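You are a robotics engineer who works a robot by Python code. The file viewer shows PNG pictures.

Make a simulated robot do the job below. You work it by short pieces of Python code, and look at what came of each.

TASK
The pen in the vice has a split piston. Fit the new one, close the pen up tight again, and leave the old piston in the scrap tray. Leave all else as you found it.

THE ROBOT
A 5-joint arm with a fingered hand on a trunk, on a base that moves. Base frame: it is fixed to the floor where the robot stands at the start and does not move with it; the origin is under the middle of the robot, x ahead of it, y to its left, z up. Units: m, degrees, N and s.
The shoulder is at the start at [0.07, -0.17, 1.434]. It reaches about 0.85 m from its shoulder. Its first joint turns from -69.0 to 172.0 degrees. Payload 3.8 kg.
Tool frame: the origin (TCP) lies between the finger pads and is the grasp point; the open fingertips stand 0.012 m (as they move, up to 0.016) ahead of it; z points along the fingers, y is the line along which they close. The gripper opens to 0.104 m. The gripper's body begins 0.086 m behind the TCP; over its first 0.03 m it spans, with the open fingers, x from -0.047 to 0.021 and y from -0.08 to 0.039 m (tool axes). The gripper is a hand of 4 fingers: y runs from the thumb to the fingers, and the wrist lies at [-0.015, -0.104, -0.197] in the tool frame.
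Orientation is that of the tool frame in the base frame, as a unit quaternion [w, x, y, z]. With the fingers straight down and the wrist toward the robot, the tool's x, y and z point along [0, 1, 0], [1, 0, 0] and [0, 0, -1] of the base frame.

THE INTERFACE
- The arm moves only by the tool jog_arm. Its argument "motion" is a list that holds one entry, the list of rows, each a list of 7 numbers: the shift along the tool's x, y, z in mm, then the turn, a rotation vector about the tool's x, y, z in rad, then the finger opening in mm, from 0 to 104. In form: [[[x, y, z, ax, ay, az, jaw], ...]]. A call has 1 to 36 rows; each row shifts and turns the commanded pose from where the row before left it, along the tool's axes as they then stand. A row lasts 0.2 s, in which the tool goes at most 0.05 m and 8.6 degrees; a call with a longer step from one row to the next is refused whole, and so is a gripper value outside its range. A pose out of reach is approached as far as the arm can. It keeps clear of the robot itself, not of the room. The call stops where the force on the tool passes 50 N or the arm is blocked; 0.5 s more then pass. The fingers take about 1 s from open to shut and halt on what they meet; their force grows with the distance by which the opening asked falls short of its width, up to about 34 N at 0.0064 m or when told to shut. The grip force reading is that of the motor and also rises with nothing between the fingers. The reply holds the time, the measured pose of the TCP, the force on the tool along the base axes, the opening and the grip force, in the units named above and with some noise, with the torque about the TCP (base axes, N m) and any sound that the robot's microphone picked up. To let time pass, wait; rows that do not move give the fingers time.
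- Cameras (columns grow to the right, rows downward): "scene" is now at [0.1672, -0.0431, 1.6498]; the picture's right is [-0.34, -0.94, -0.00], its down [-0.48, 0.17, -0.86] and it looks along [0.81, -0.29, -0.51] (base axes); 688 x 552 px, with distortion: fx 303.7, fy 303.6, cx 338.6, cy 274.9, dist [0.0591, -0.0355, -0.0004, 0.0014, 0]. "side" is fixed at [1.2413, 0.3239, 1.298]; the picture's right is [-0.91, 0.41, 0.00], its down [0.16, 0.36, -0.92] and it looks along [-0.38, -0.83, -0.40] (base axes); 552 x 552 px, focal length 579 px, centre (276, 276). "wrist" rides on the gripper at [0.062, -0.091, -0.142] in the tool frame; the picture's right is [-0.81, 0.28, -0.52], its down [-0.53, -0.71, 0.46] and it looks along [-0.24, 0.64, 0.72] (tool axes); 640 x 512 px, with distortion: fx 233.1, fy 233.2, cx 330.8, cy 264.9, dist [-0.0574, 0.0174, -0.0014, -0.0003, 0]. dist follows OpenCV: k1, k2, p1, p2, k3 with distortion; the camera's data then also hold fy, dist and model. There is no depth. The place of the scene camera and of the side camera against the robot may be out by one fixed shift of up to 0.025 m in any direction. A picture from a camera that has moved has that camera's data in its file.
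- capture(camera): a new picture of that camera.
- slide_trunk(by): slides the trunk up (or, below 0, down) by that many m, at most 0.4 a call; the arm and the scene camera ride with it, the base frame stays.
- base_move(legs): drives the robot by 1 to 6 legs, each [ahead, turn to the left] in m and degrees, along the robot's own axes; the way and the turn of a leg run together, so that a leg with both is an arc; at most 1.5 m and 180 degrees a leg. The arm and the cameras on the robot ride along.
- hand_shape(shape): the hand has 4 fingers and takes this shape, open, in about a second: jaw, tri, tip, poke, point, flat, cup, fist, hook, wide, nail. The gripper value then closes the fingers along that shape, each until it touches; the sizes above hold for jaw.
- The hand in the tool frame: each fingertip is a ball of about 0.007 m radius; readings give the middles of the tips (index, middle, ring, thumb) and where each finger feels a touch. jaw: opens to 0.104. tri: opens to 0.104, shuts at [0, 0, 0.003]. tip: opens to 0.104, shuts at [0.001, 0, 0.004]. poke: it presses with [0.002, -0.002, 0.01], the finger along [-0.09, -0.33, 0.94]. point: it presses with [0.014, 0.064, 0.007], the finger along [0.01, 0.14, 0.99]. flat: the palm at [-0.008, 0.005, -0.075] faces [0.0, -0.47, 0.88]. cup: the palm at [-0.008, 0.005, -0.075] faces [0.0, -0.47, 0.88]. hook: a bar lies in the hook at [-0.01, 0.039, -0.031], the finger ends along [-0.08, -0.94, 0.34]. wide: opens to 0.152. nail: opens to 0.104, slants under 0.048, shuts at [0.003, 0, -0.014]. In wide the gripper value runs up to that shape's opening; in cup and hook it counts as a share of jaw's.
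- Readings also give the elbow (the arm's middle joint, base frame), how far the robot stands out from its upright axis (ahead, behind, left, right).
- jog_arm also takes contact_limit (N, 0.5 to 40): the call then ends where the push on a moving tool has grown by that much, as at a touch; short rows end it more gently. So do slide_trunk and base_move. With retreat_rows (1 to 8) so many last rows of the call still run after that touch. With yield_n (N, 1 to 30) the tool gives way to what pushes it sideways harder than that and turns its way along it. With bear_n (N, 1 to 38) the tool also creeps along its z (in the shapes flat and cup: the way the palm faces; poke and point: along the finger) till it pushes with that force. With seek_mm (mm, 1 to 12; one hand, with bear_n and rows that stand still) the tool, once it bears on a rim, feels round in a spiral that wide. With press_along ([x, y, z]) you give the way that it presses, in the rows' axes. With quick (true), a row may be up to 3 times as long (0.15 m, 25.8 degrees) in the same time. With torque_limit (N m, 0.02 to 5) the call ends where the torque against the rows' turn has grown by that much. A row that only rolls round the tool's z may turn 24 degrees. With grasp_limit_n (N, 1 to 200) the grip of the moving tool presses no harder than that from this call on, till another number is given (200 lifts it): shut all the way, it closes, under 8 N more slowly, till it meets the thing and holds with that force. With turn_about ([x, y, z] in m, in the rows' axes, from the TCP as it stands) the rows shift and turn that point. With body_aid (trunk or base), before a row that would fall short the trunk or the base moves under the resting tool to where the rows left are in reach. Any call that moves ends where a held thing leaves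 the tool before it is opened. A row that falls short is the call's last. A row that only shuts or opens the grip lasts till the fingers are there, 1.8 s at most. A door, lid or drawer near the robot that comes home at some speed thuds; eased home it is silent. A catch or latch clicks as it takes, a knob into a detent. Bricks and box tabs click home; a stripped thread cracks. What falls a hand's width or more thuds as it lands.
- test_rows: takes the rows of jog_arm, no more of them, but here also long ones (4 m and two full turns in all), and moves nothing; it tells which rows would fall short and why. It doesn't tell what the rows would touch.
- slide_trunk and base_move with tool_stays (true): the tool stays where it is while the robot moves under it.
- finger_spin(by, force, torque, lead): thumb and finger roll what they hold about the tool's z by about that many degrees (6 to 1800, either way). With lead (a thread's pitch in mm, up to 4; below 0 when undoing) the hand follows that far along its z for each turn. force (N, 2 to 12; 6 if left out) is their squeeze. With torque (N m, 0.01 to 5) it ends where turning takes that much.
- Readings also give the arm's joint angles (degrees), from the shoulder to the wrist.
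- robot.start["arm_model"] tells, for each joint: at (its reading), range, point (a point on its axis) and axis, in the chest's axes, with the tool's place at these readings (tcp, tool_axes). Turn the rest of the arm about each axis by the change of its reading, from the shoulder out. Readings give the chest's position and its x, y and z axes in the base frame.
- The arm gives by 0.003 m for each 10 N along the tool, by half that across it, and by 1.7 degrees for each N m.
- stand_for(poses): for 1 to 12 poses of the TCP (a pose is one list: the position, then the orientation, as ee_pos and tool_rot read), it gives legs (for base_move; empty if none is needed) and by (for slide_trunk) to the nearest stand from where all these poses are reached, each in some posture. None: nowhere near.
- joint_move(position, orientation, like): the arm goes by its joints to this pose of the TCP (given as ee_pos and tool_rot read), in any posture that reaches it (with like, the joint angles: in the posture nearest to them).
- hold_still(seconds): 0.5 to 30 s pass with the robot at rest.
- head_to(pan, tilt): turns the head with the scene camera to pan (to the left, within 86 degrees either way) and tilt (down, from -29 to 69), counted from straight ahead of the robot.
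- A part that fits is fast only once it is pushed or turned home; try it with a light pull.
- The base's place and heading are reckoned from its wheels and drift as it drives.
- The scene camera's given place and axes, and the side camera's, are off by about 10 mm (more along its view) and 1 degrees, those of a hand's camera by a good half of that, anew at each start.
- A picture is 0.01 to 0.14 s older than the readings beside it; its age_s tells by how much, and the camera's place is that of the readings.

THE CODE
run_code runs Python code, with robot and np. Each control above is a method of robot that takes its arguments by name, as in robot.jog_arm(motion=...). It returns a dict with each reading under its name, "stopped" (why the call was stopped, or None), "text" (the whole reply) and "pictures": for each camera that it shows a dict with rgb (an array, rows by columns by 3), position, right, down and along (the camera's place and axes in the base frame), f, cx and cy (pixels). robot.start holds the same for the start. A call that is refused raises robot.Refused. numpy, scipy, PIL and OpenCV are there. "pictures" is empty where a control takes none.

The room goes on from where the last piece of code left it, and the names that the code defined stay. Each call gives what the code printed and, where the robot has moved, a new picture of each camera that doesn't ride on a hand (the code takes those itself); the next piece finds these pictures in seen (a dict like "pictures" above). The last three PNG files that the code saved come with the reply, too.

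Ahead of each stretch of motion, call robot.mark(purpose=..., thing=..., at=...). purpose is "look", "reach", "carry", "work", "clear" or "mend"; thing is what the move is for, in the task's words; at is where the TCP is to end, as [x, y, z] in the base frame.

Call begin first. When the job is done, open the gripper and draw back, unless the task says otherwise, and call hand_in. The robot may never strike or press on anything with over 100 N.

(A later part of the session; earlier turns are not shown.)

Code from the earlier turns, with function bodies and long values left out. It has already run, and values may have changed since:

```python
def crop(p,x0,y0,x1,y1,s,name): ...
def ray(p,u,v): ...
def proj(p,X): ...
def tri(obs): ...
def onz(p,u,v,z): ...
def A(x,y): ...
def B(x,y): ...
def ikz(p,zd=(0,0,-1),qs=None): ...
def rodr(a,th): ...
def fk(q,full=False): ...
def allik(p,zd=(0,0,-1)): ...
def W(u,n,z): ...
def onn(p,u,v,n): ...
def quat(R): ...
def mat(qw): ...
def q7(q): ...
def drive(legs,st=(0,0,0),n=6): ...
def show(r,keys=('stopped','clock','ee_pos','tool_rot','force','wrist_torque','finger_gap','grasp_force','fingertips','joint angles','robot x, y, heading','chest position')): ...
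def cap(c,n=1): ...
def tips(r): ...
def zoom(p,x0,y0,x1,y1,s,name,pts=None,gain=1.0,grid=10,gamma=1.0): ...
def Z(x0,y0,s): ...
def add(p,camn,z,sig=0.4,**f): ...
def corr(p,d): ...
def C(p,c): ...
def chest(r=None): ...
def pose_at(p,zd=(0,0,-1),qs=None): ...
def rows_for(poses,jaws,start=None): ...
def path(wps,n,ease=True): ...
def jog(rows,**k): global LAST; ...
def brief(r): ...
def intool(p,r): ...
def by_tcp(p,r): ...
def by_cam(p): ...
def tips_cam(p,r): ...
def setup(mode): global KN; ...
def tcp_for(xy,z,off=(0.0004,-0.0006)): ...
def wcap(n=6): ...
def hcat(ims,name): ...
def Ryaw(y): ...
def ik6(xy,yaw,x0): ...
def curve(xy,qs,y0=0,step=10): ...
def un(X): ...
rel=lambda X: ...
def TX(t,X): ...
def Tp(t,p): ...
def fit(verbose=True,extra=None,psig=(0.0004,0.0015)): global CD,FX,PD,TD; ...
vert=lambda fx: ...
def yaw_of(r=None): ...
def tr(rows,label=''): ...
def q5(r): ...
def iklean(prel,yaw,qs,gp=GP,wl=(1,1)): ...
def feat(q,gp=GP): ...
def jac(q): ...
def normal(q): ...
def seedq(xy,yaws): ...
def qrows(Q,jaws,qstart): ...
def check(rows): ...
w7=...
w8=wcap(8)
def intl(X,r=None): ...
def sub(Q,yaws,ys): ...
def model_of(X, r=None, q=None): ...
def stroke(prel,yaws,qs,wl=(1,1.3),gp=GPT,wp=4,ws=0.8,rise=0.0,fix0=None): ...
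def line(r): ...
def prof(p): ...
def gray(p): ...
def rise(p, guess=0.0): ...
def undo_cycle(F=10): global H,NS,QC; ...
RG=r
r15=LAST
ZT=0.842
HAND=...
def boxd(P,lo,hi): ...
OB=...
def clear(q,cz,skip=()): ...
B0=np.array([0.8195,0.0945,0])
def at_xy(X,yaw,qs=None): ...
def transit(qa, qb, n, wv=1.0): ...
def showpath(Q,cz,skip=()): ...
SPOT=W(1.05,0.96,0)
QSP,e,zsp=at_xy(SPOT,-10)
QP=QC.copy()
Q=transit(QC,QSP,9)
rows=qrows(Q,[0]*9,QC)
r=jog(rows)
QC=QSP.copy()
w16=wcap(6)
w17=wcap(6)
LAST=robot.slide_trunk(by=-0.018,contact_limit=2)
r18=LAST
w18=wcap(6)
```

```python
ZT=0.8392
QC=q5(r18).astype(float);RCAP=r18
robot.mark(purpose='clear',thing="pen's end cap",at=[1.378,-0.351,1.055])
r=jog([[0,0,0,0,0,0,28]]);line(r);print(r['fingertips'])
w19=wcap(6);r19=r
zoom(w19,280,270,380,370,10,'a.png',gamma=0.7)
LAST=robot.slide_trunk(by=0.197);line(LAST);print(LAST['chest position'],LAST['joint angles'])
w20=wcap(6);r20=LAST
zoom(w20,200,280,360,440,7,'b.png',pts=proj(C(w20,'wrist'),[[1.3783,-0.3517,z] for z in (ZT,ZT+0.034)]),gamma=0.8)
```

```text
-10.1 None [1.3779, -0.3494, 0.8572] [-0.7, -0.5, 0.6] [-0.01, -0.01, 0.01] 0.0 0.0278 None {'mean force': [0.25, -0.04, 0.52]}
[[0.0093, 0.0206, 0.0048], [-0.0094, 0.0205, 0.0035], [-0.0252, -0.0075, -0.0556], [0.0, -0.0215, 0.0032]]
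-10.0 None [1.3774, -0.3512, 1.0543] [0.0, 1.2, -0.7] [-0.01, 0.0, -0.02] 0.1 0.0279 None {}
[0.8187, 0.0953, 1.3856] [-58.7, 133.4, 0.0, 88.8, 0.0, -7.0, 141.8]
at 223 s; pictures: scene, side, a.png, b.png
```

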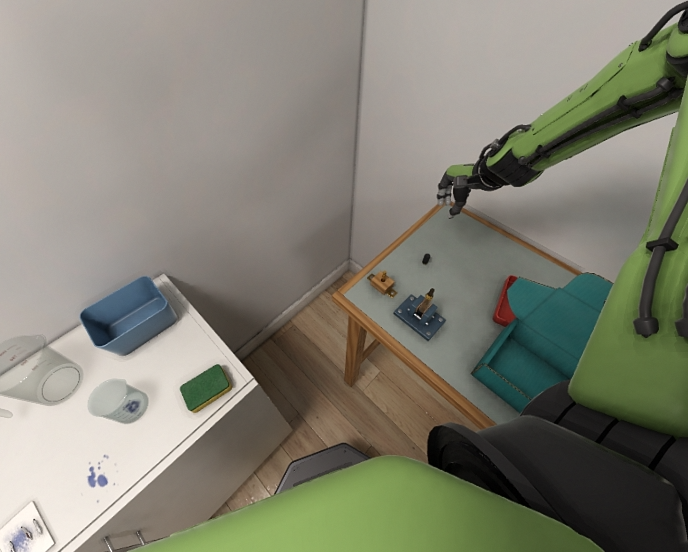

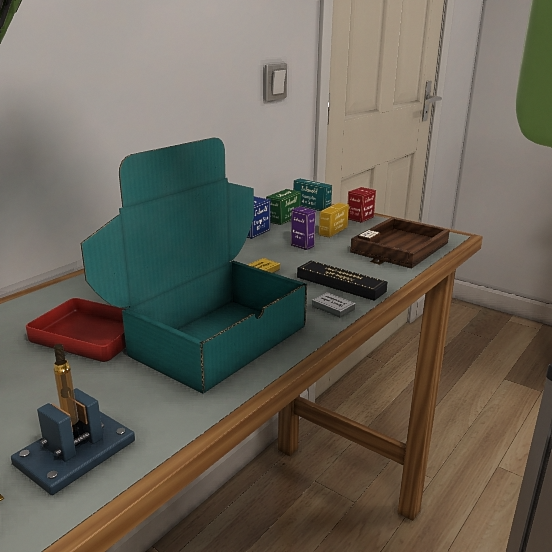

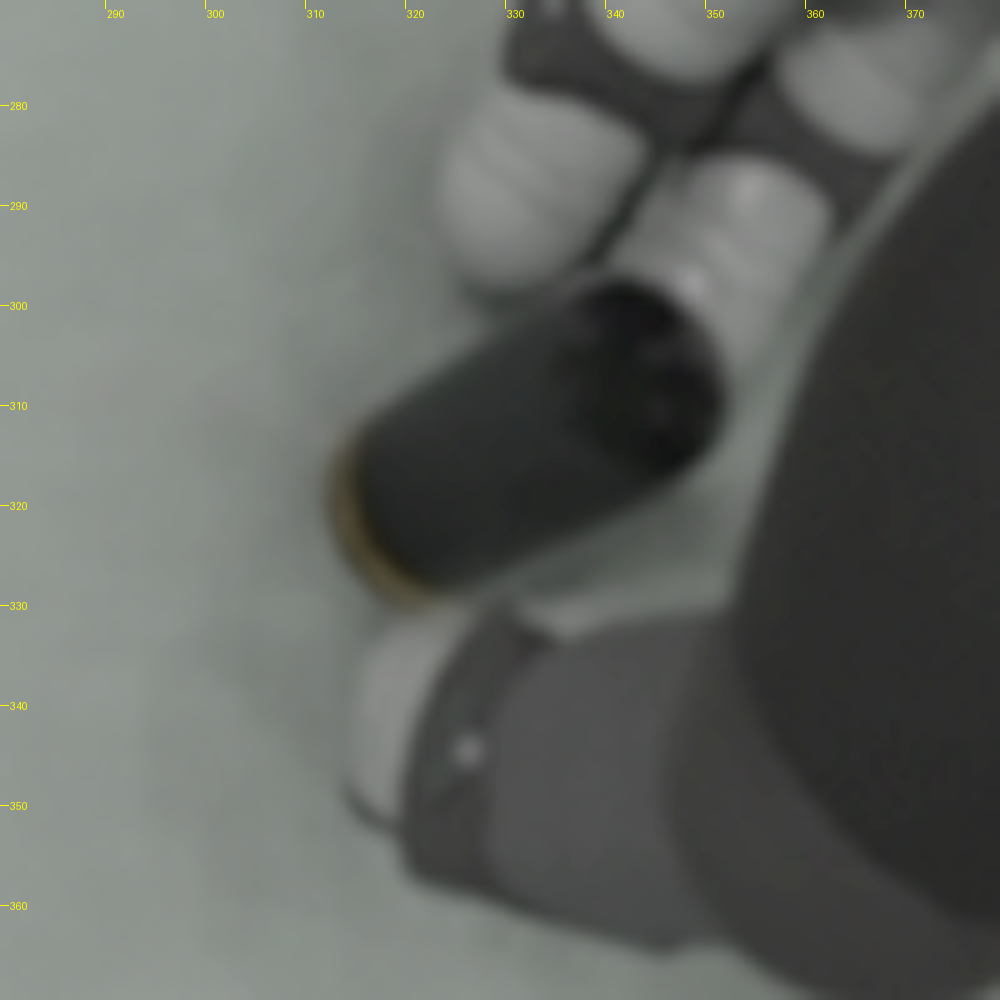

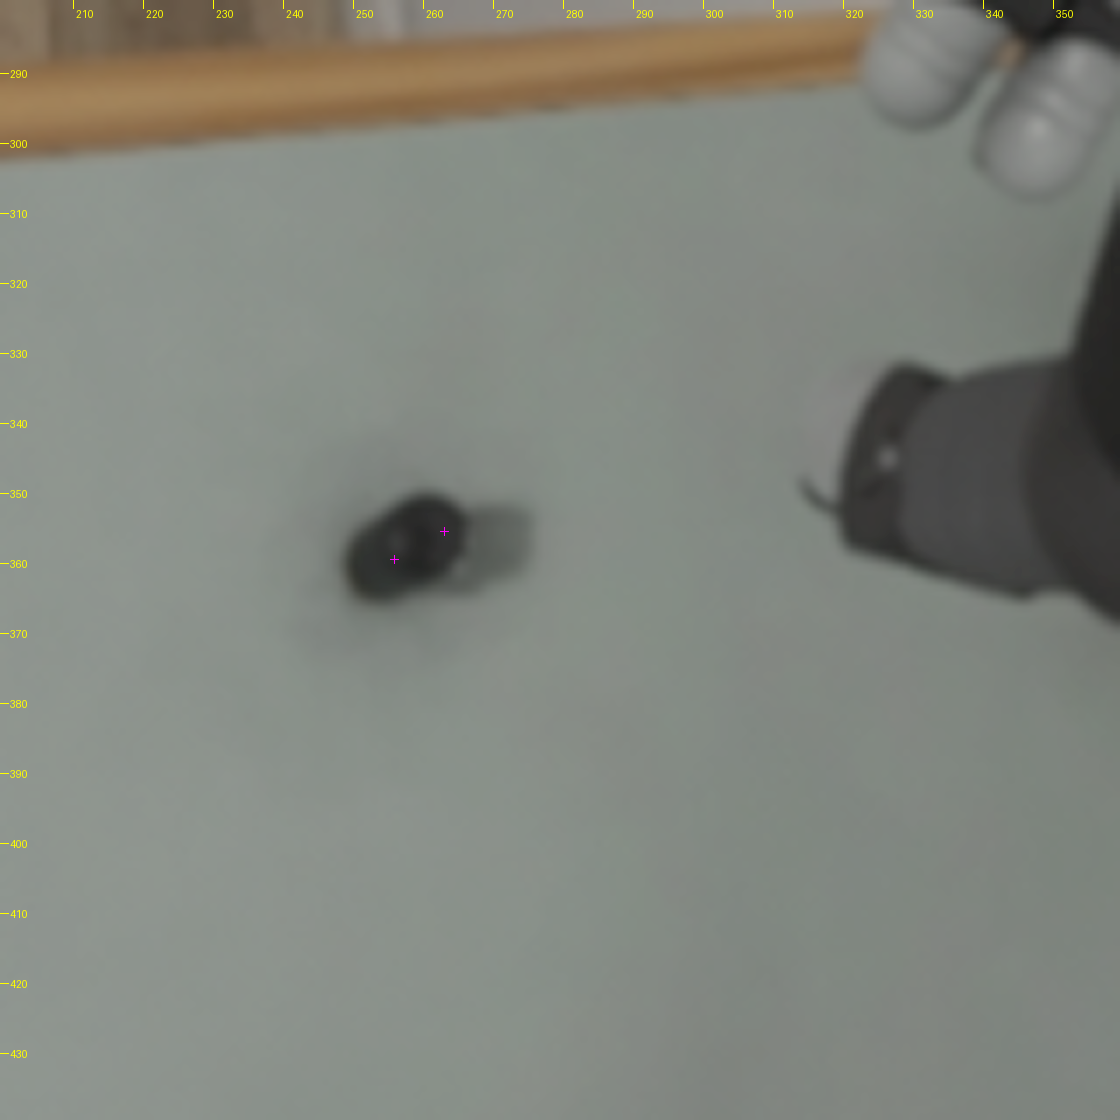

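```python
for p in (w17,w18,w19,w20): print(p['given']['position'],p['position'],(p['given']['position']-p['position'])*1000)
PEN=np.array([1.2199,-0.2495])
def pose_for(X,yaw,off=(0,0),qs=None):
    # upright pose with the tool point 'off' over X; gives joints and TCP height relative to the chest
    t=np.array(X)[:2]-(Ryaw(yaw)@np.array([*off,0]))[:2]
    q,e,z=ik6(t-B0[:2]-OFF,yaw,QC if qs is None else qs);assert e<1e-3
    return q,z
OFF=np.zeros(2)
print('offset of reading from model', [ (np.array(rr['ee_pos'])[:2]-B0[:2]-fk(qq)[0][:2])*1000 for rr,qq in ((r19,QC),(r20,QC),(RG,QP),(r15,QP))])
OFF=np.array([-0.0005,-0.0003])
QPEN,zpen=pose_for(PEN,-17,(0.0007,-0.001),QP);print(QPEN,zpen)
robot.mark(purpose='reach',thing='old piston',at=[1.2207,-0.2505,0.9755])
LAST=robot.hand_shape(shape='tip')
Q=transit(QC,QPEN,9);showpath(Q,LAST['chest position'][2])
rows=qrows(Q,np.linspace(90,24,9),QC);assert check(rows)
r=jog(rows);line(r);QC=QPEN.copy();print(r['joint angles'],r['fingertips'])
LAST=robot.hold_still(seconds=0.5);line(LAST);print(intl([*PEN,0.972]),LAST['fingertips'])
r21=LAST;w21=wcap(6);s21=cap('side',6)
ax=np.array([[*PEN,z] for z in (0.978,0.959,0.922)])
zoom(w21,240,240,380,410,7,'a.png',pts=proj(C(w21,'wrist'),np.r_[tips(LAST),ax,[FX[k] for k in FX]]),gamma=0.7)
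zoom(s21,10,290,110,410,9,'b.png',pts=proj(C(s21,'side'),np.r_[tips(LAST),ax]),gamma=0.7)
```

```text
[ 1.2985 -0.2743  1.0146] [ 1.2986 -0.2733  1.0149] [-0.1364 -0.9902 -0.2781]
[ 1.2975 -0.2736  0.999 ] [ 1.299  -0.2748  0.9994] [-1.5189  1.1948 -0.436 ]
[ 1.2974 -0.2737  0.9985] [ 1.2986 -0.2725  0.9989] [-1.2189 -1.2052 -0.436 ]
[ 1.2977 -0.2735  1.1949] [ 1.2981 -0.2747  1.1963] [-0.3844  1.2352 -1.3548]
offset of reading from model [array([-0.3702,  1.4353]), array([-0.8702, -0.3647]), array([-1.0554, -0.6185]), array([-2.4554, -2.6185])]
[-61.2403 124.3894 126.9178 -49.215  138.7381] -0.38487449539668606
[-59. 133.  91. -10. 141.] [ 1.369 -0.345  1.047] [1.042 0.952] [-10.3   0.2   0.3] ('lid', 0.154, 14)
[-59. 132.  95. -14. 141.] [ 1.354 -0.335  1.037] [1.033 0.936] [-10.6   0.3   0.3] ('pen', 0.137, 9)
[-59. 130. 100. -19. 140.] [ 1.334 -0.322  1.027] [1.022 0.916] [-11.3   0.3   0.4] ('pen', 0.112, 9)
[-59. 129. 106. -25. 139.] [ 1.312 -0.308  1.016] [1.01  0.893] [-12.3   0.3   0.4] ('pen', 0.084, 9)
[-59. 128. 111. -31. 139.] [ 1.289 -0.293  1.008] [0.996 0.869] [-13.4   0.3   0.4] ('pen', 0.058, 9)
[-60. 126. 117. -37. 139.] [ 1.267 -0.278  1.003] [0.983 0.846] [-14.6   0.2   0.4] ('pen', 0.037, 9)
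[-60. 125. 121. -43. 139.] [ 1.247 -0.266  1.   ] [0.972 0.825] [-15.7   0.1   0.3] ('pen', 0.028, 9)
[-61. 125. 125. -47. 139.] [ 1.231 -0.256  0.999] [0.962 0.809] [-16.5   0.    0.1] ('pen', 0.027, 9)
[-61. 124. 127. -49. 139.] [ 1.221 -0.25   1.   ] [0.957 0.799] [-17.   0.   0.] ('pen', 0.022, 13)
every row is in reach
-16.8 None [1.2202, -0.2498, 1.001] [0.6, 0.0, 0.1] [0.0, -0.02, -0.01] 6.0 0.0274 None {}
[-61.2, 124.4, 0.0, 127.2, 0.0, -49.6, 138.6] [[-0.0001, 0.019, 0.0034], [-0.0094, -0.0038, -0.0475], [-0.0251, -0.0067, -0.0551], [0.0005, -0.0217, 0.0026]]
-16.8 None [1.2201, -0.25, 1.0009] [-0.4, -0.1, 0.2] [0.03, 0.0, -0.03] 0.0 0.0224 None {'mean force': [0.01, 0.16, 0.02]}
[ 0.536  -0.3946 28.8974] [[0.0005, 0.014, 0.0039], [-0.0095, -0.0037, -0.0485], [-0.025, -0.0067, -0.0565], [0.0003, -0.016, 0.002]]
at 227 s; pictures: scene, side, a.png, b.png
```

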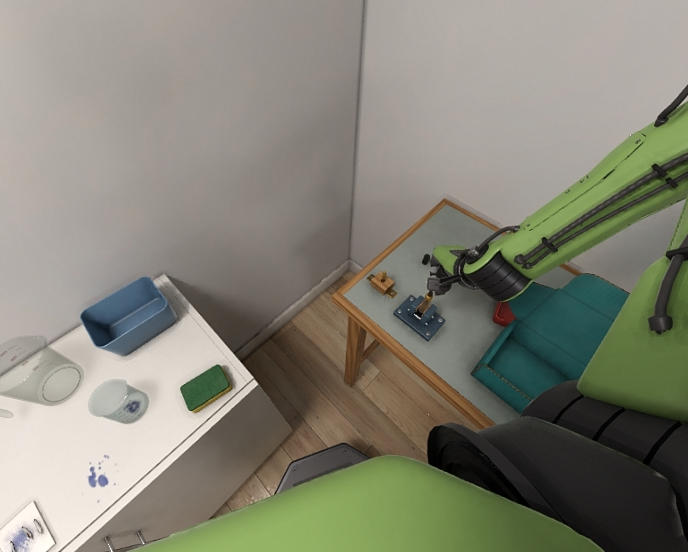

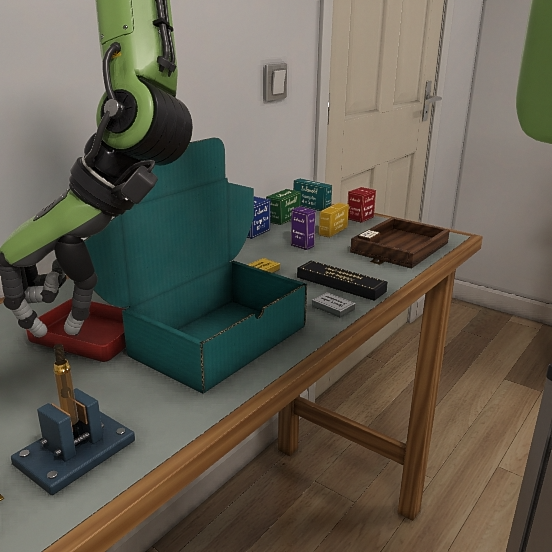

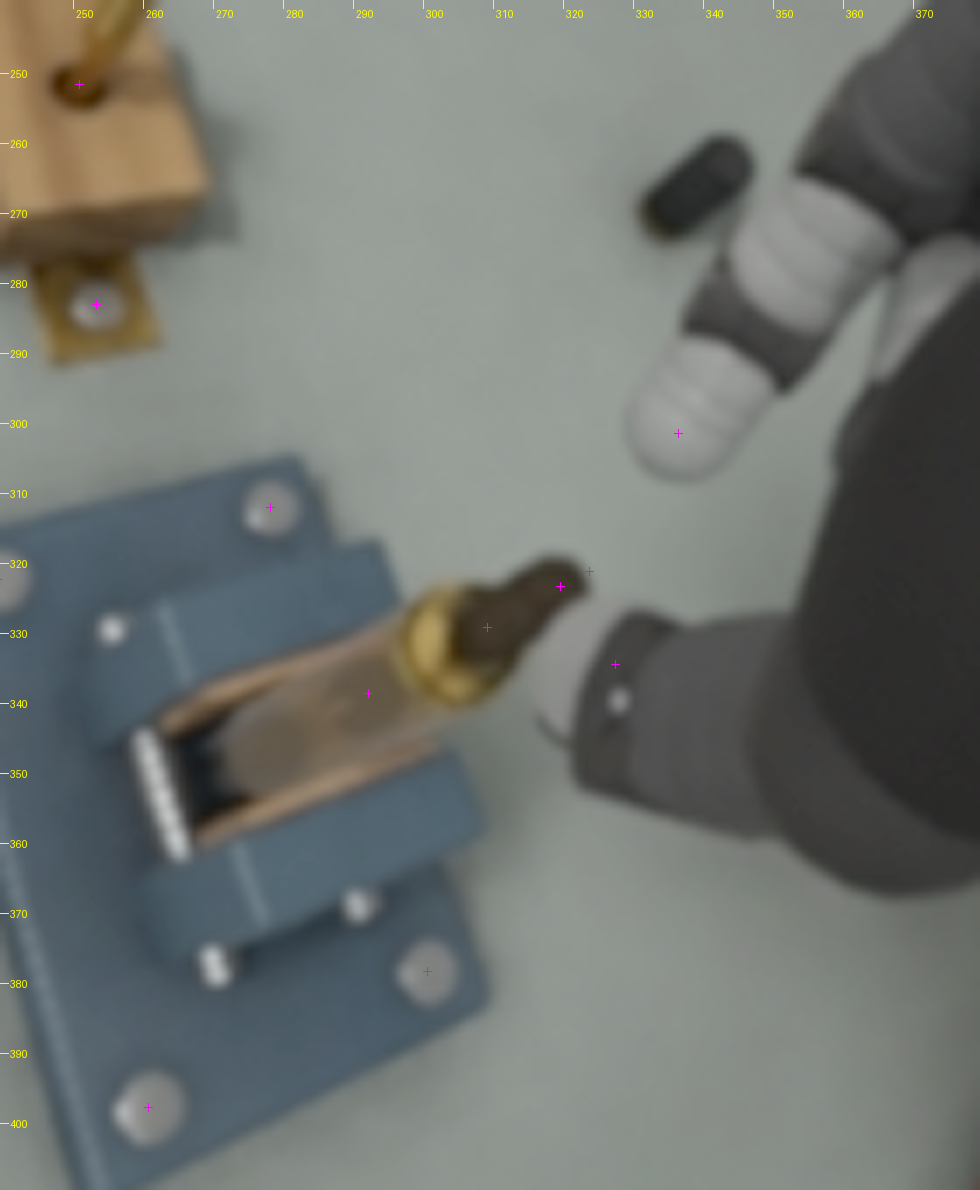

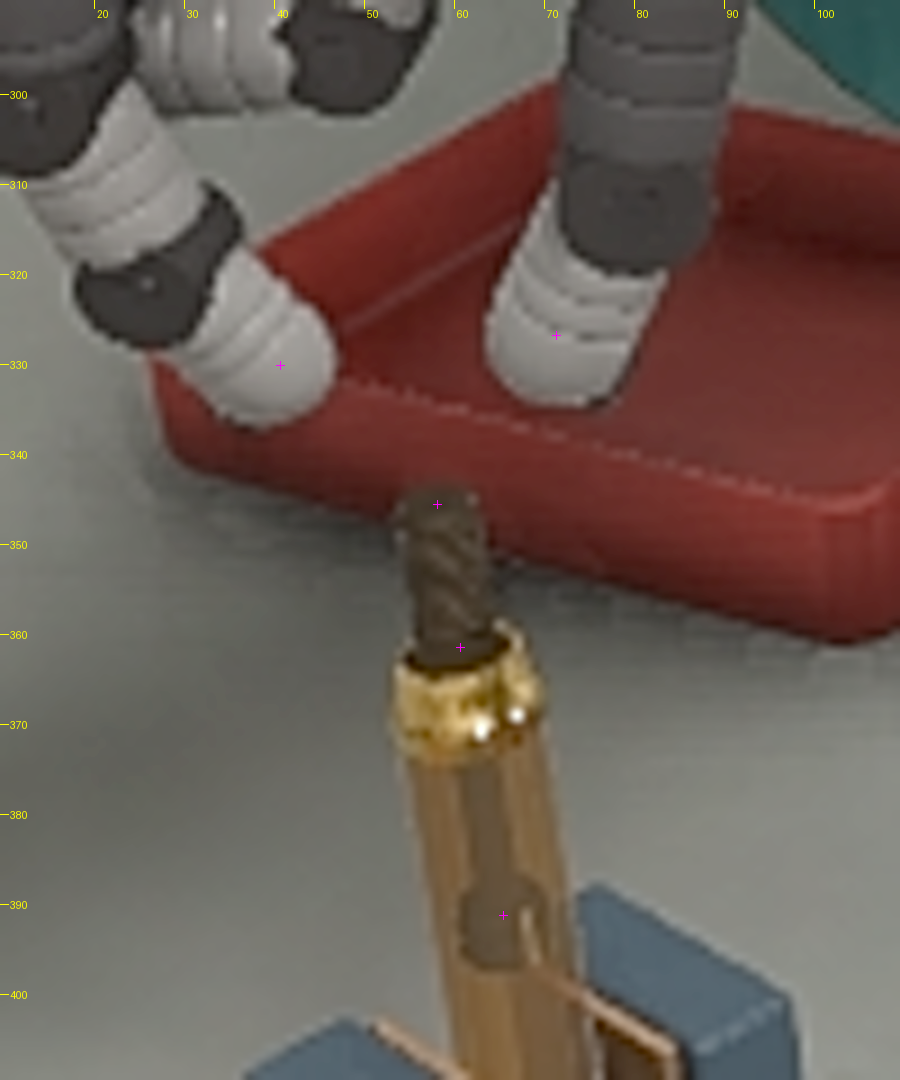

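```python
LAST=robot.slide_trunk(by=-0.0255);line(LAST);print(LAST['chest position'])
r=jog([[0,0,0,0,0,0,0]],grasp_limit_n=16);line(r);print(r['fingertips'],intl([*PEN,0.972]))
LAST=robot.hold_still(seconds=0.5);line(LAST);print(intl([*PEN,0.972]),LAST['fingertips'],LAST['chest position'],LAST['joint angles'])
r22=LAST;w22=wcap(8);s22=cap('side',8)
zoom(w22,270,270,370,370,10,'a.png',pts=proj(C(w22,'wrist'),np.r_[tips(LAST),ax]),gamma=0.7)
zoom(s22,20,310,100,410,11,'b.png',pts=proj(C(s22,'side'),np.r_[tips(LAST),ax]),gamma=0.7)
```

```text
-16.8 None [1.2201, -0.2484, 0.9769] [0.5, 0.4, -0.5] [0.03, -0.02, 0.0] 0.0 0.0242 None {}
[0.8177, 0.0951, 1.361]
-17.0 None [1.2196, -0.2498, 0.9751] [-2.2, -2.9, 0.7] [-0.01, 0.0, 0.01] 15.8 0.0058 [[0.0021, 0.0033, 0.0038], None, None, [0.0005, -0.0053, 0.0018]] {'mean force': [-0.23, -0.51, 0.16]}
[[0.0026, 0.008, 0.0038], [-0.0089, -0.0036, -0.0571], [-0.025, -0.0057, -0.0656], [0.0, -0.0099, 0.0019]] [0.3832 0.1979 3.099 ]
-17.1 None [1.2196, -0.2498, 0.9751] [-2.6, -2.3, 0.9] [0.0, 0.01, -0.04] 16.2 0.0048 [[0.0013, 0.0041, 0.0045], None, None, [0.0009, -0.0043, 0.0019]] {'mean force': [-1.86, -2.83, 0.5]}
[0.386  0.1837 3.0996] [[0.0026, 0.008, 0.0038], [-0.0083, -0.0036, -0.0588], [-0.0251, -0.0056, -0.0661], [0.0, -0.0099, 0.0019]] [0.8189, 0.0932, 1.3615] [-61.5, 124.8, 0.0, 127.2, 0.0, -49.9, 139.1]
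at 231 s; pictures: scene, side, a.png, b.png
```

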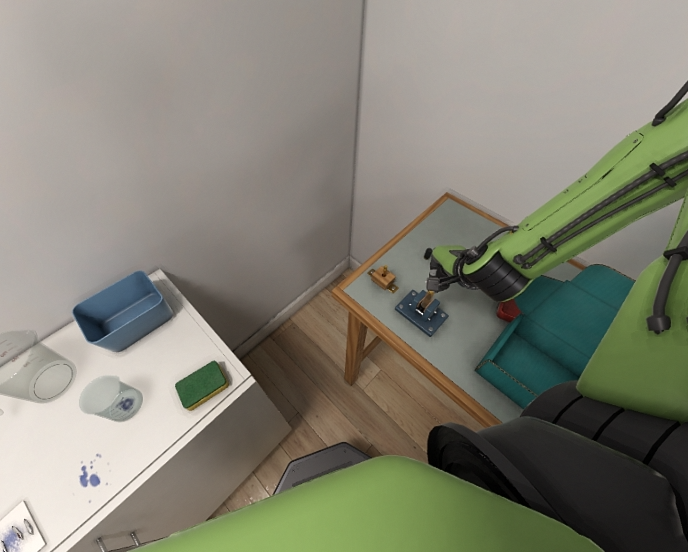

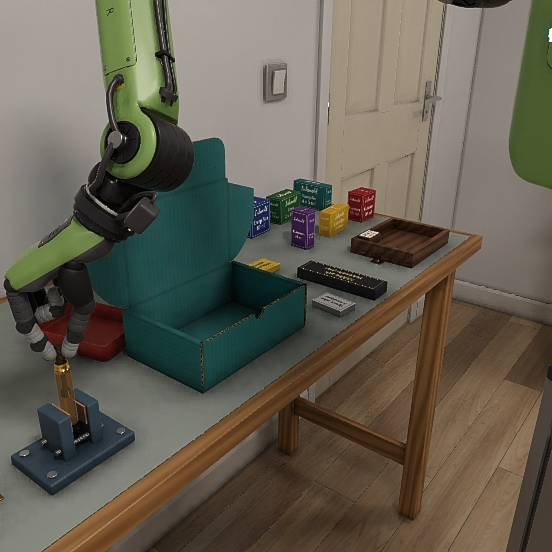

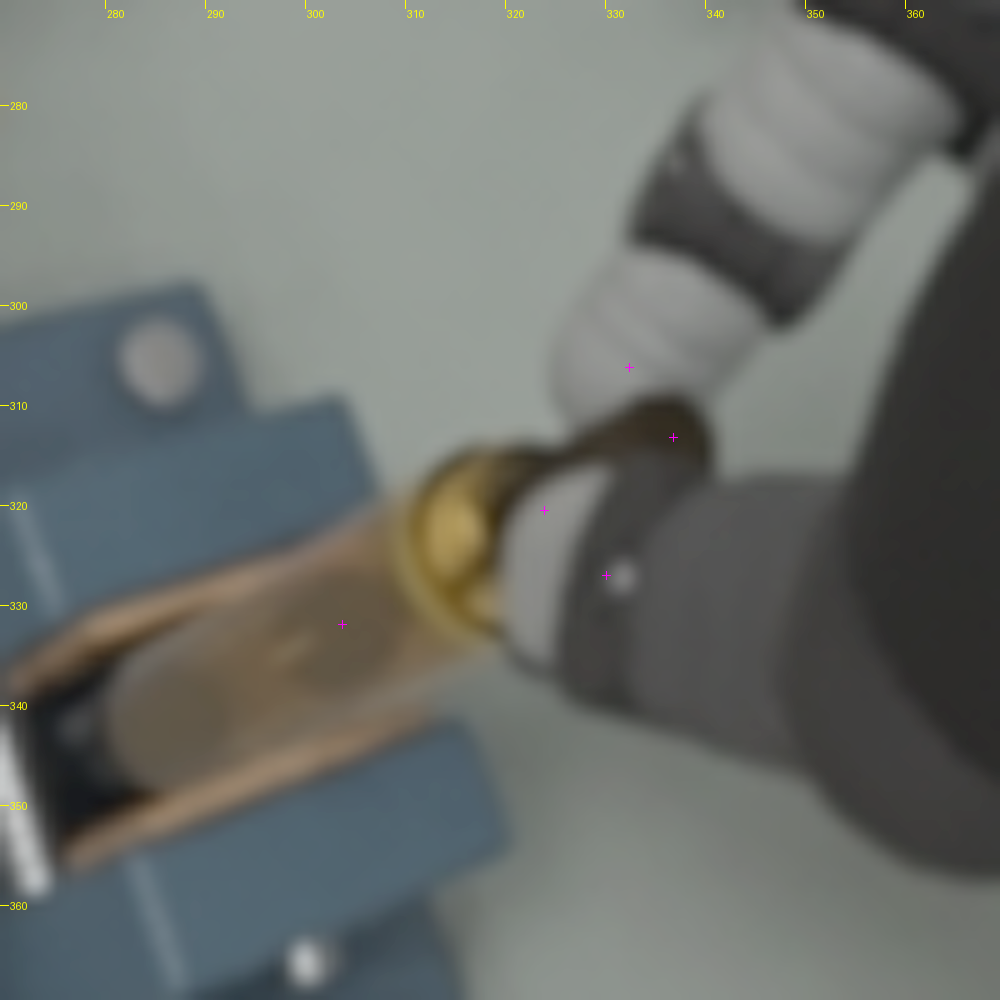

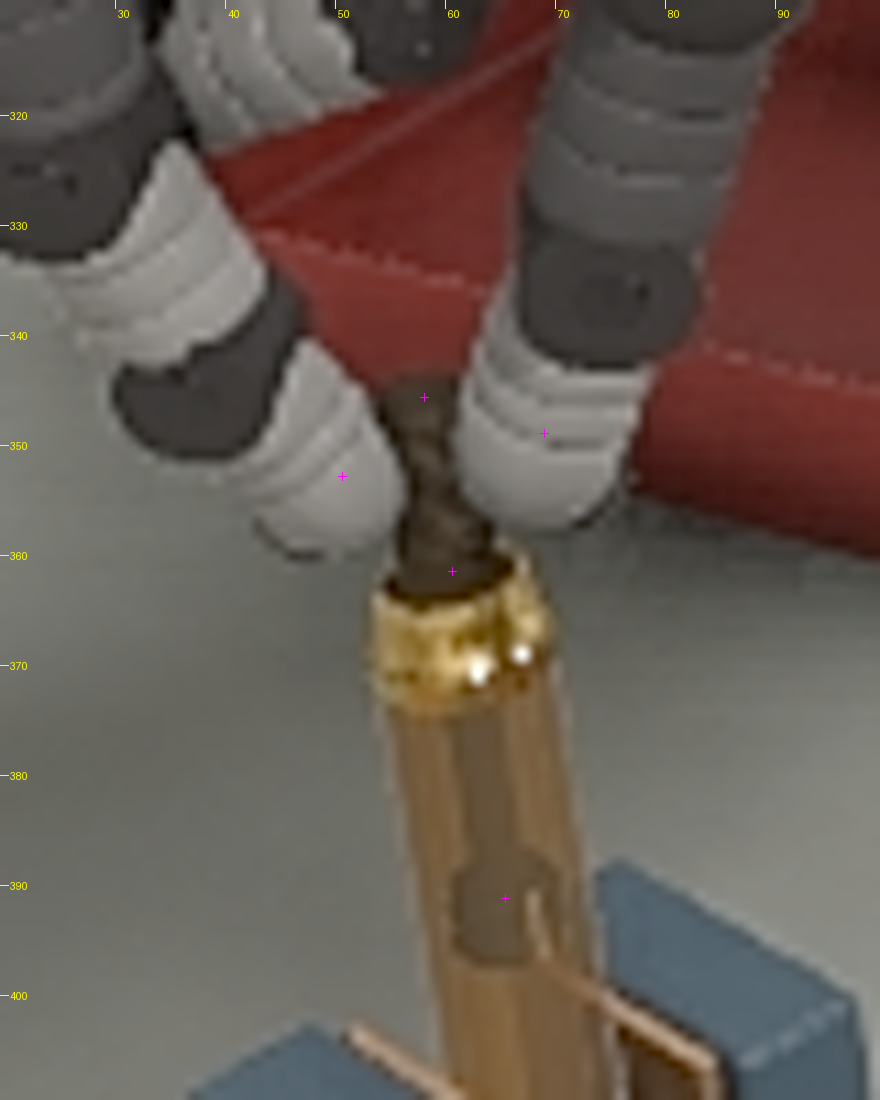

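```python
robot.mark(purpose='work',thing='old piston',at=[1.2198,-0.2498,1.035])
LAST=robot.slide_trunk(by=0.012,contact_limit=7);line(LAST);print(LAST['chest position'])
s23=cap('side',6)
hcat([zoom(s22,30,320,90,410,10,None,gamma=0.7),zoom(s23,30,320,90,410,10,None,gamma=0.7)],'b.png')
```

```text
-17.0 None [1.2208, -0.2497, 0.988] [0.2, -0.1, -0.4] [0.0, -0.02, 0.02] 16.1 0.0053 [[0.0011, 0.0037, 0.0041], None, None, [0.0008, -0.0049, 0.0035]] {'heard': 'pop'}
[0.8179, 0.0947, 1.3725]
at 233 s; pictures: scene, side, b.png
```

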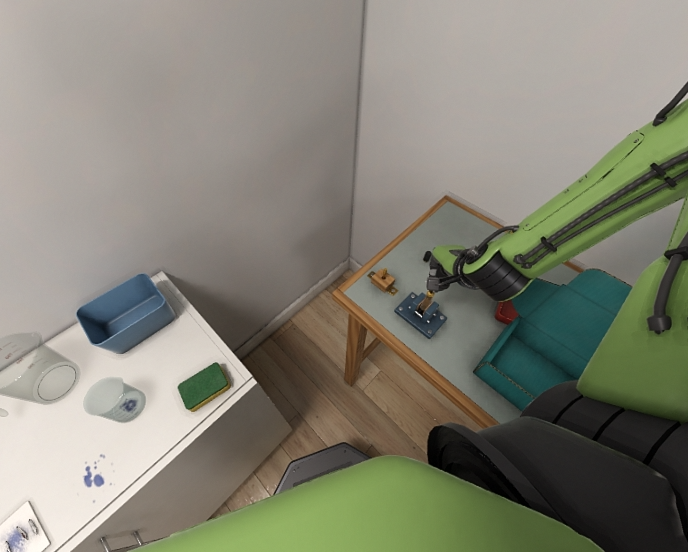

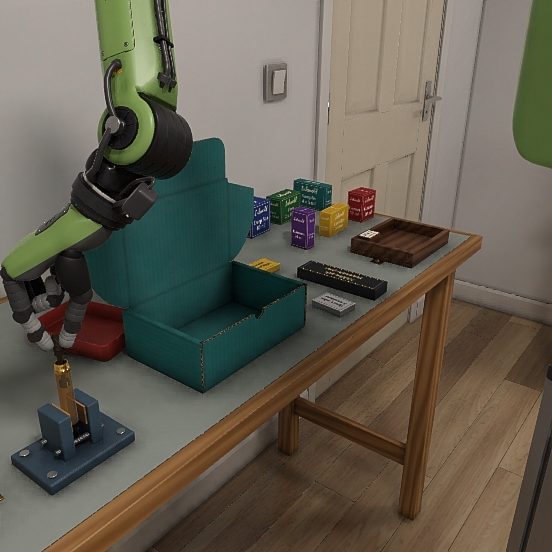

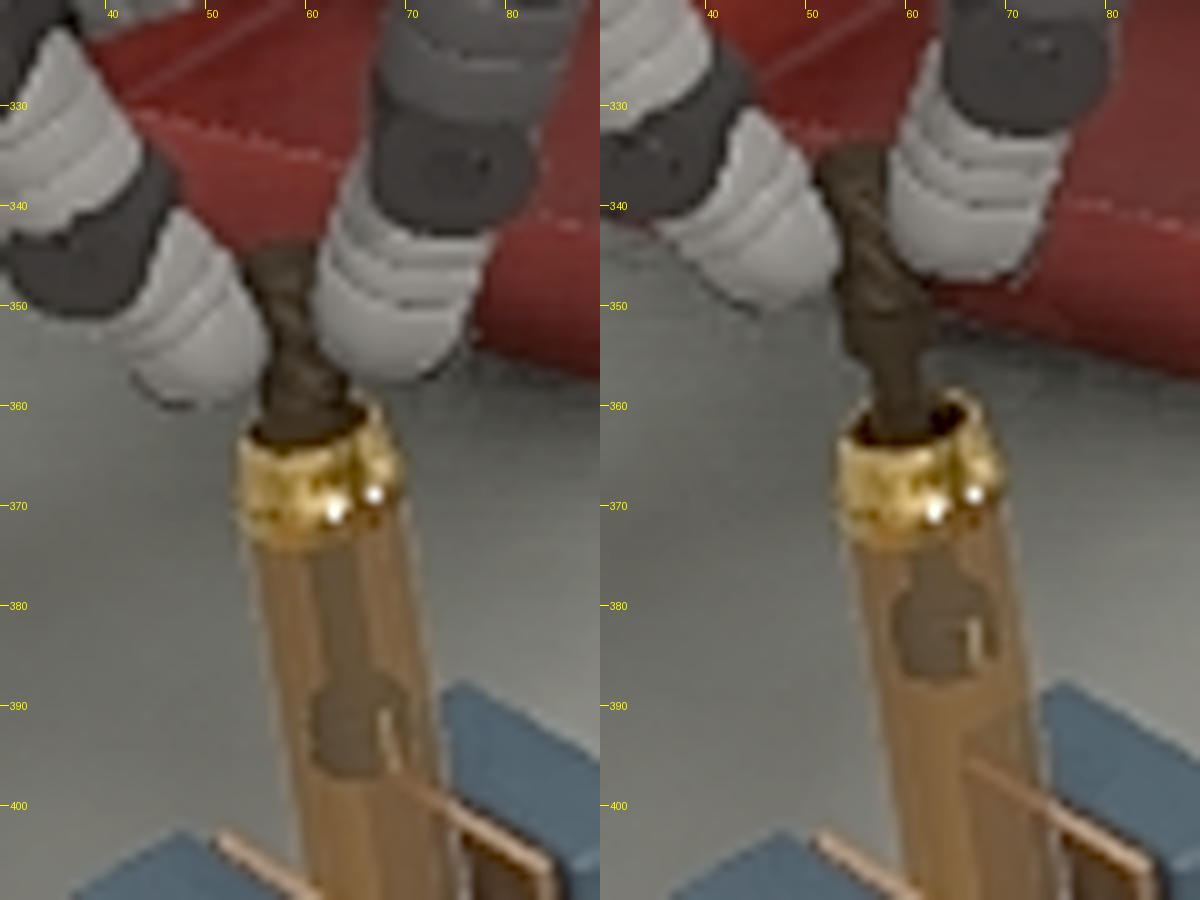

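```python
LAST=robot.slide_trunk(by=0.048,contact_limit=6);line(LAST);print(LAST['chest position'])
r24=LAST;s24=cap('side',8);w24=wcap(6);c24=cap('scene',6)
zoom(s24,20,270,100,400,9,'a.png',gamma=0.6)
zoom(s24,15,135,240,375,5,'b.png',gamma=0.8)
zoom(c24,440,240,660,440,5,'c.png',gamma=0.8)
```

```text
-17.0 None [1.221, -0.2489, 1.0357] [-0.1, 0.0, 0.0] [-0.01, 0.03, 0.0] 15.3 0.0054 [[0.0019, 0.0043, 0.0045], None, None, [0.0025, -0.005, 0.0027]] {}
[0.819, 0.0956, 1.4202]
at 236 s; pictures: scene, side, a.png, b.png, c.png
```

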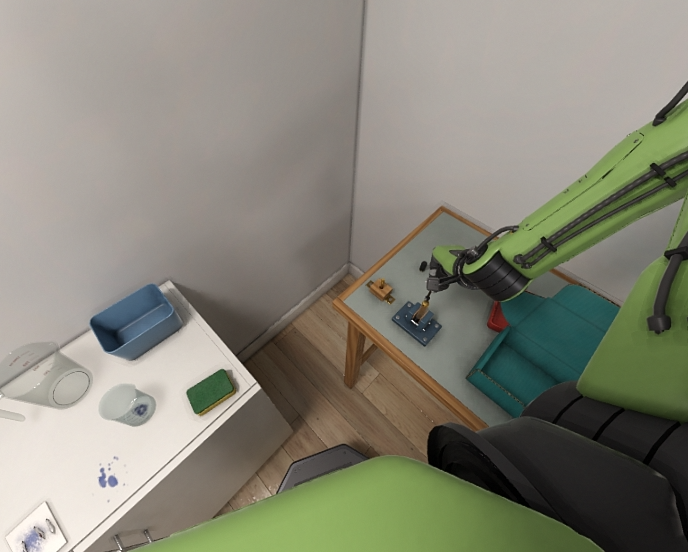

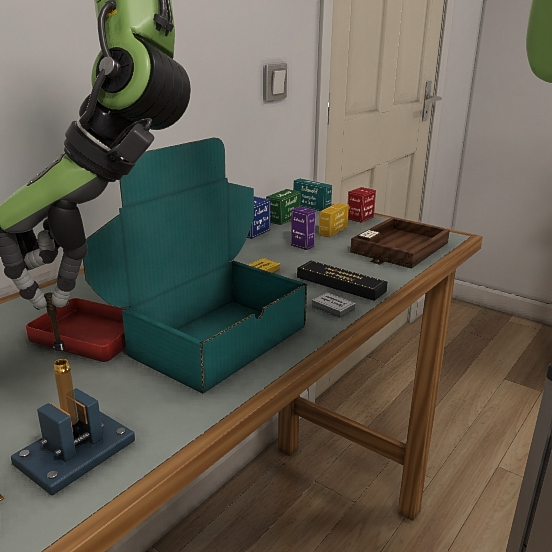

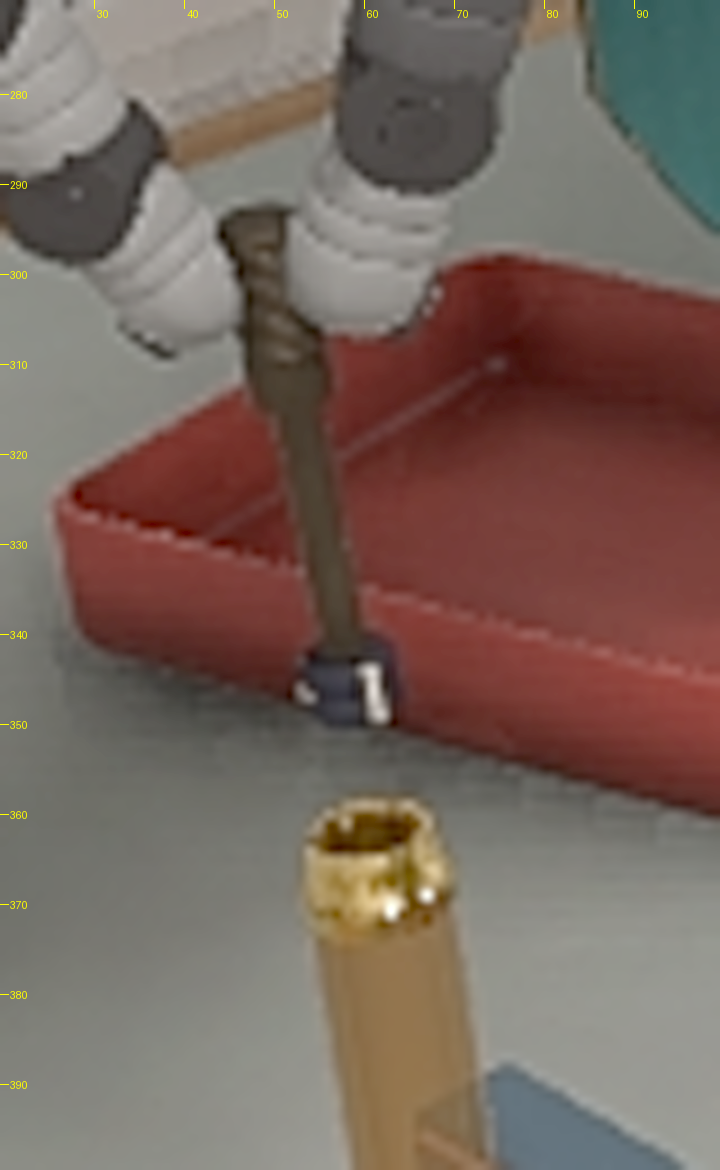

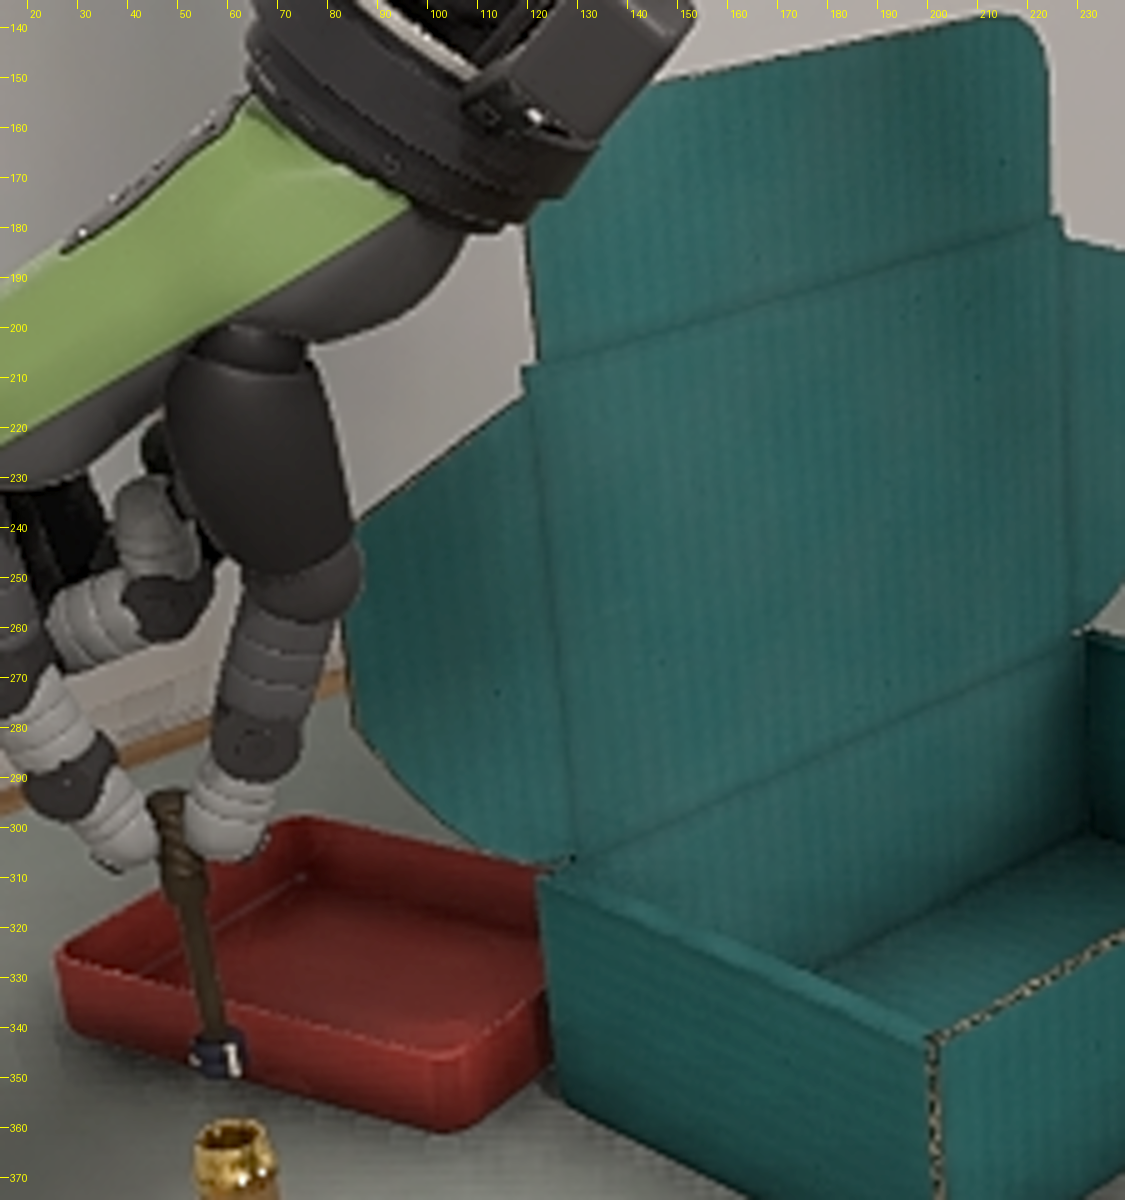

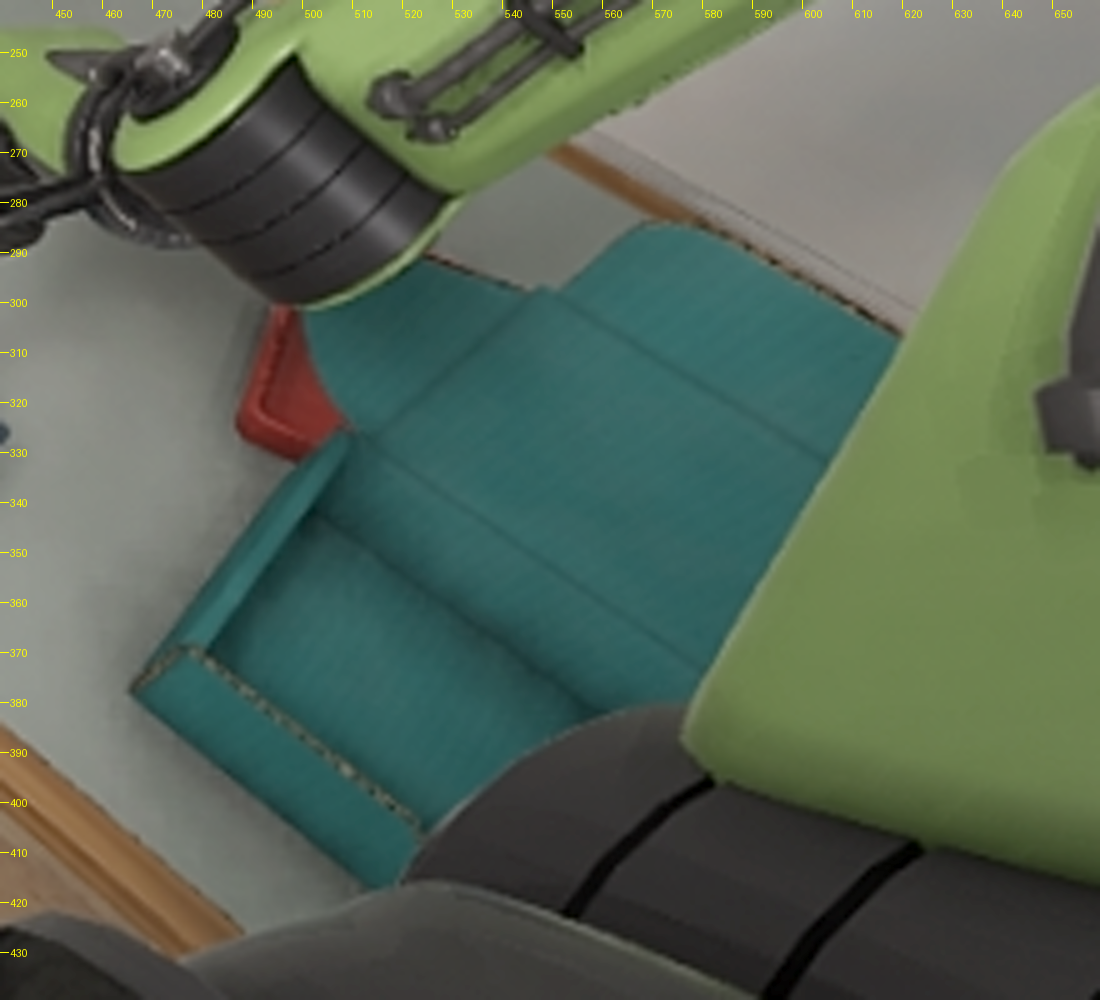

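```python
sC=C(s24,'side');cC=C(c24,'scene');zs=Z(15,135,5);zc=Z(440,240,5)
print('lid notch',[un(x) if i==0 else x for i,x in enumerate(tri([(sC,*zs(523,368)),(cC,*zc(538,287))]))])
print('hinge',[un(x) if i==0 else x for i,x in enumerate(tri([(sC,*zs(575,860)),(cC,*zc(365,437))]))])
print('boxB',un(onz(cC,*zc(131,692),ZT)),un(FX['boxB']))
rim=ZT+0.022
print('tray near corner',[un(x) if i==0 else x for i,x in enumerate(tri([(sC,*zs(450,1056)),(cC,*zc(254,412))]))])
TC=[onz(sC,*zs(*p),rim) for p in ((52,955),(300,812),(462,1062))]
for X in TC: print(X,un(X))
T4=TC[1]+TC[2]-TC[0];TCEN=(TC[1]+TC[2])/2;print(un(T4),'centre',TCEN,un(TCEN),np.linalg.norm(TC[1]-TC[0]),np.linalg.norm(TC[2]-TC[0]))
print('tray bottom',un(onz(sC,*zs(450,1132),ZT)),un(onz(sC,*zs(75,1030),ZT)))
```

```text
lid notch [array([0.7775, 0.9115, 1.0598]), [0.0017, 0.0017]]
hinge [array([0.7769, 0.9118, 0.9164]), [0.0022, 0.0022]]
boxB [0.7871 0.7687 0.8392] [0.7871 0.7626 0.8407]
tray near corner [array([0.8172, 0.923 , 0.8676]), [0.0021, 0.0021]]
[ 1.2531 -0.5408  0.8612] [0.847  1.0701 0.8612]
[ 1.1728 -0.6127  0.8612] [0.7422 1.0954 0.8612]
[ 1.1519 -0.4294  0.8612] [0.8107 0.9241 0.8612]
[0.7059 0.9494 0.8612] centre [ 1.1623 -0.5211  0.8612] [0.7765 1.0098 0.8612] 0.1078086952411622 0.15045532888334576
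tray bottom [0.8153 0.9272 0.8392] [0.8487 1.0614 0.8392]
at 236 s; pictures: none, as the robot has not moved
```

```python
OB['cap']=tuple(tuple(un([1.378,-0.350,0])[:2]+s*0.009)+(z,) for s,z in ((-1,ZT),(1,0.875)))
OB['lid']=((0.57,0.905,ZT),(0.778,0.92,1.128));OB['flap']=((0.77,0.9,0.915),(0.843,0.925,1.05))
e1=(TC[0]-TC[2]);e1[2]=0;e1/=np.linalg.norm(e1);e2=np.cross([0,0,1],e1)
def spheres(q,cz):
    cp=np.array([B0[0],B0[1],cz]);P,R,js=fk(q,True)
    S=[cp+P+R@np.array(c) for c,r_ in HAND];rad=[r_ for c,r_ in HAND]
    for s in np.linspace(0,1,13): S.append(cp+js[3]+(js[2]-js[3])*s);rad.append(0.055)
    for s in np.linspace(0,1,5): S.append(cp+js[1]+(js[2]-js[1])*s);rad.append(0.065)
    return np.array(S),np.array(rad),cp+P,R
def dists(q,cz,names=('lid','flap','box','wall','pen')):
    S,rad,P,R=spheres(q,cz);return np.concatenate([boxd(S,*OB[k])-rad for k in names])
from scipy.optimize import minimize
def head(q):
    P,R=fk(q);return P+R@[0.001,0,0.057]+B0,R
sol=[]
for maxlean in (0.1,15,25,35):
  for q_ in ([-54,100,60,50,60],[-60,100,70,0,130],[-50,115,60,60,50],[-45,100,60,30,100]):
    def parts(x):
        h,R=head(x[:5]);cz=ZT+0.008-h[2];d=-R[:2,2];dn=np.linalg.norm(d)
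        top=h[:2]+0.06*d/np.sqrt(dn**2+0.1**2)
        rel=lambda p:np.array([(p-TCEN[:2])@e1[:2],(p-TCEN[:2])@e2[:2]])
        return h,R,cz,rel(h[:2]),rel(top),np.degrees(np.arcsin(dn))
    def cons(x):
        h,R,cz,a,b,l=parts(x);lim=np.array([0.052,0.032])
        return np.r_[(dists(x[:5],cz)-x[5]/1000)*1000,(lim-a)*1000,(lim+a)*1000,(lim+0.008-b)*1000,(lim+0.008+b)*1000,maxlean-l]
    s=minimize(lambda x:-x[5],np.r_[q_,0.],constraints=dict(type='ineq',fun=cons),bounds=[(-63,0),(98,143),(10,140),(-110,110),(-165,165),(None,None)],method='SLSQP',options=dict(maxiter=150))
    h,R,cz,a,b,l=parts(s.x)
    if cons(s.x).min()>-1: print(maxlean,s.x.round(0),'cz',round(cz,3),'head',a.round(3),'top',b.round(3),'lean',round(l),'z',un(R[:,2]).round(2),'yaw',feat(s.x[:5])[3].round());sol.append(s.x)
```

```text
0.1 [-63. 109.  52.  74.  46.   0.] cz 1.234 head [-0.028  0.032] top [-0.029  0.033] lean 0 z [-0.  0. -1.] yaw 71.0
0.1 [-53. 100.  62.  33.  94.  -7.] cz 1.258 head [0.052 0.032] top [0.053 0.033] lean 0 z [-0. -0. -1.] yaw 8.0
0.1 [-63. 109.  52.  74.  46.   0.] cz 1.234 head [-0.028  0.032] top [-0.029  0.033] lean 0 z [-0.  0. -1.] yaw 71.0
0.1 [-53. 100.  62.  33.  94.  -7.] cz 1.258 head [0.052 0.032] top [0.053 0.033] lean 0 z [-0. -0. -1.] yaw 8.0
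15 [-63. 107.  56.  42.  72.  14.] cz 1.27 head [ 0.05  -0.011] top [0.026 0.04 ] lean 15 z [-0.2   0.16 -0.97] yaw 33.0
15 [-63. 107.  56.  42.  72.  14.] cz 1.27 head [ 0.05  -0.011] top [0.026 0.04 ] lean 15 z [-0.2   0.16 -0.97] yaw 33.0
15 [-63. 107.  56.  42.  72.  14.] cz 1.27 head [ 0.05  -0.011] top [0.026 0.04 ] lean 15 z [-0.2   0.16 -0.97] yaw 33.0
15 [-63. 107.  56.  42.  72.  14.] cz 1.27 head [ 0.05  -0.011] top [0.026 0.04 ] lean 15 z [-0.2   0.16 -0.97] yaw 33.0
25 [-63. 107.  56.  42.  72.  14.] cz 1.27 head [ 0.05  -0.011] top [0.026 0.04 ] lean 15 z [-0.2   0.16 -0.97] yaw 33.0
25 [-63. 107.  56.  42.  72.  14.] cz 1.27 head [ 0.05  -0.011] top [0.026 0.04 ] lean 15 z [-0.2   0.16 -0.97] yaw 33.0
25 [-63. 107.  56.  42.  72.  14.] cz 1.27 head [ 0.05  -0.011] top [0.026 0.04 ] lean 15 z [-0.2   0.16 -0.97] yaw 33.0
25 [-63. 107.  56.  42.  72.  14.] cz 1.27 head [ 0.05  -0.011] top [0.026 0.04 ] lean 15 z [-0.2   0.16 -0.97] yaw 33.0
35 [-63. 107.  56.  42.  72.  14.] cz 1.27 head [ 0.05  -0.011] top [0.026 0.04 ] lean 15 z [-0.2   0.16 -0.97] yaw 33.0
35 [-63. 107.  56.  42.  72.  14.] cz 1.27 head [ 0.05  -0.011] top [0.026 0.04 ] lean 15 z [-0.2   0.16 -0.97] yaw 33.0
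35 [-63. 107.  56.  42.  72.  14.] cz 1.27 head [ 0.05  -0.011] top [0.026 0.04 ] lean 15 z [-0.2   0.16 -0.97] yaw 33.0
35 [-63. 107.  56.  42.  72.  14.] cz 1.27 head [ 0.05  -0.011] top [0.026 0.04 ] lean 15 z [-0.2   0.16 -0.97] yaw 33.0
at 236 s; pictures: none, as the robot has not moved
```

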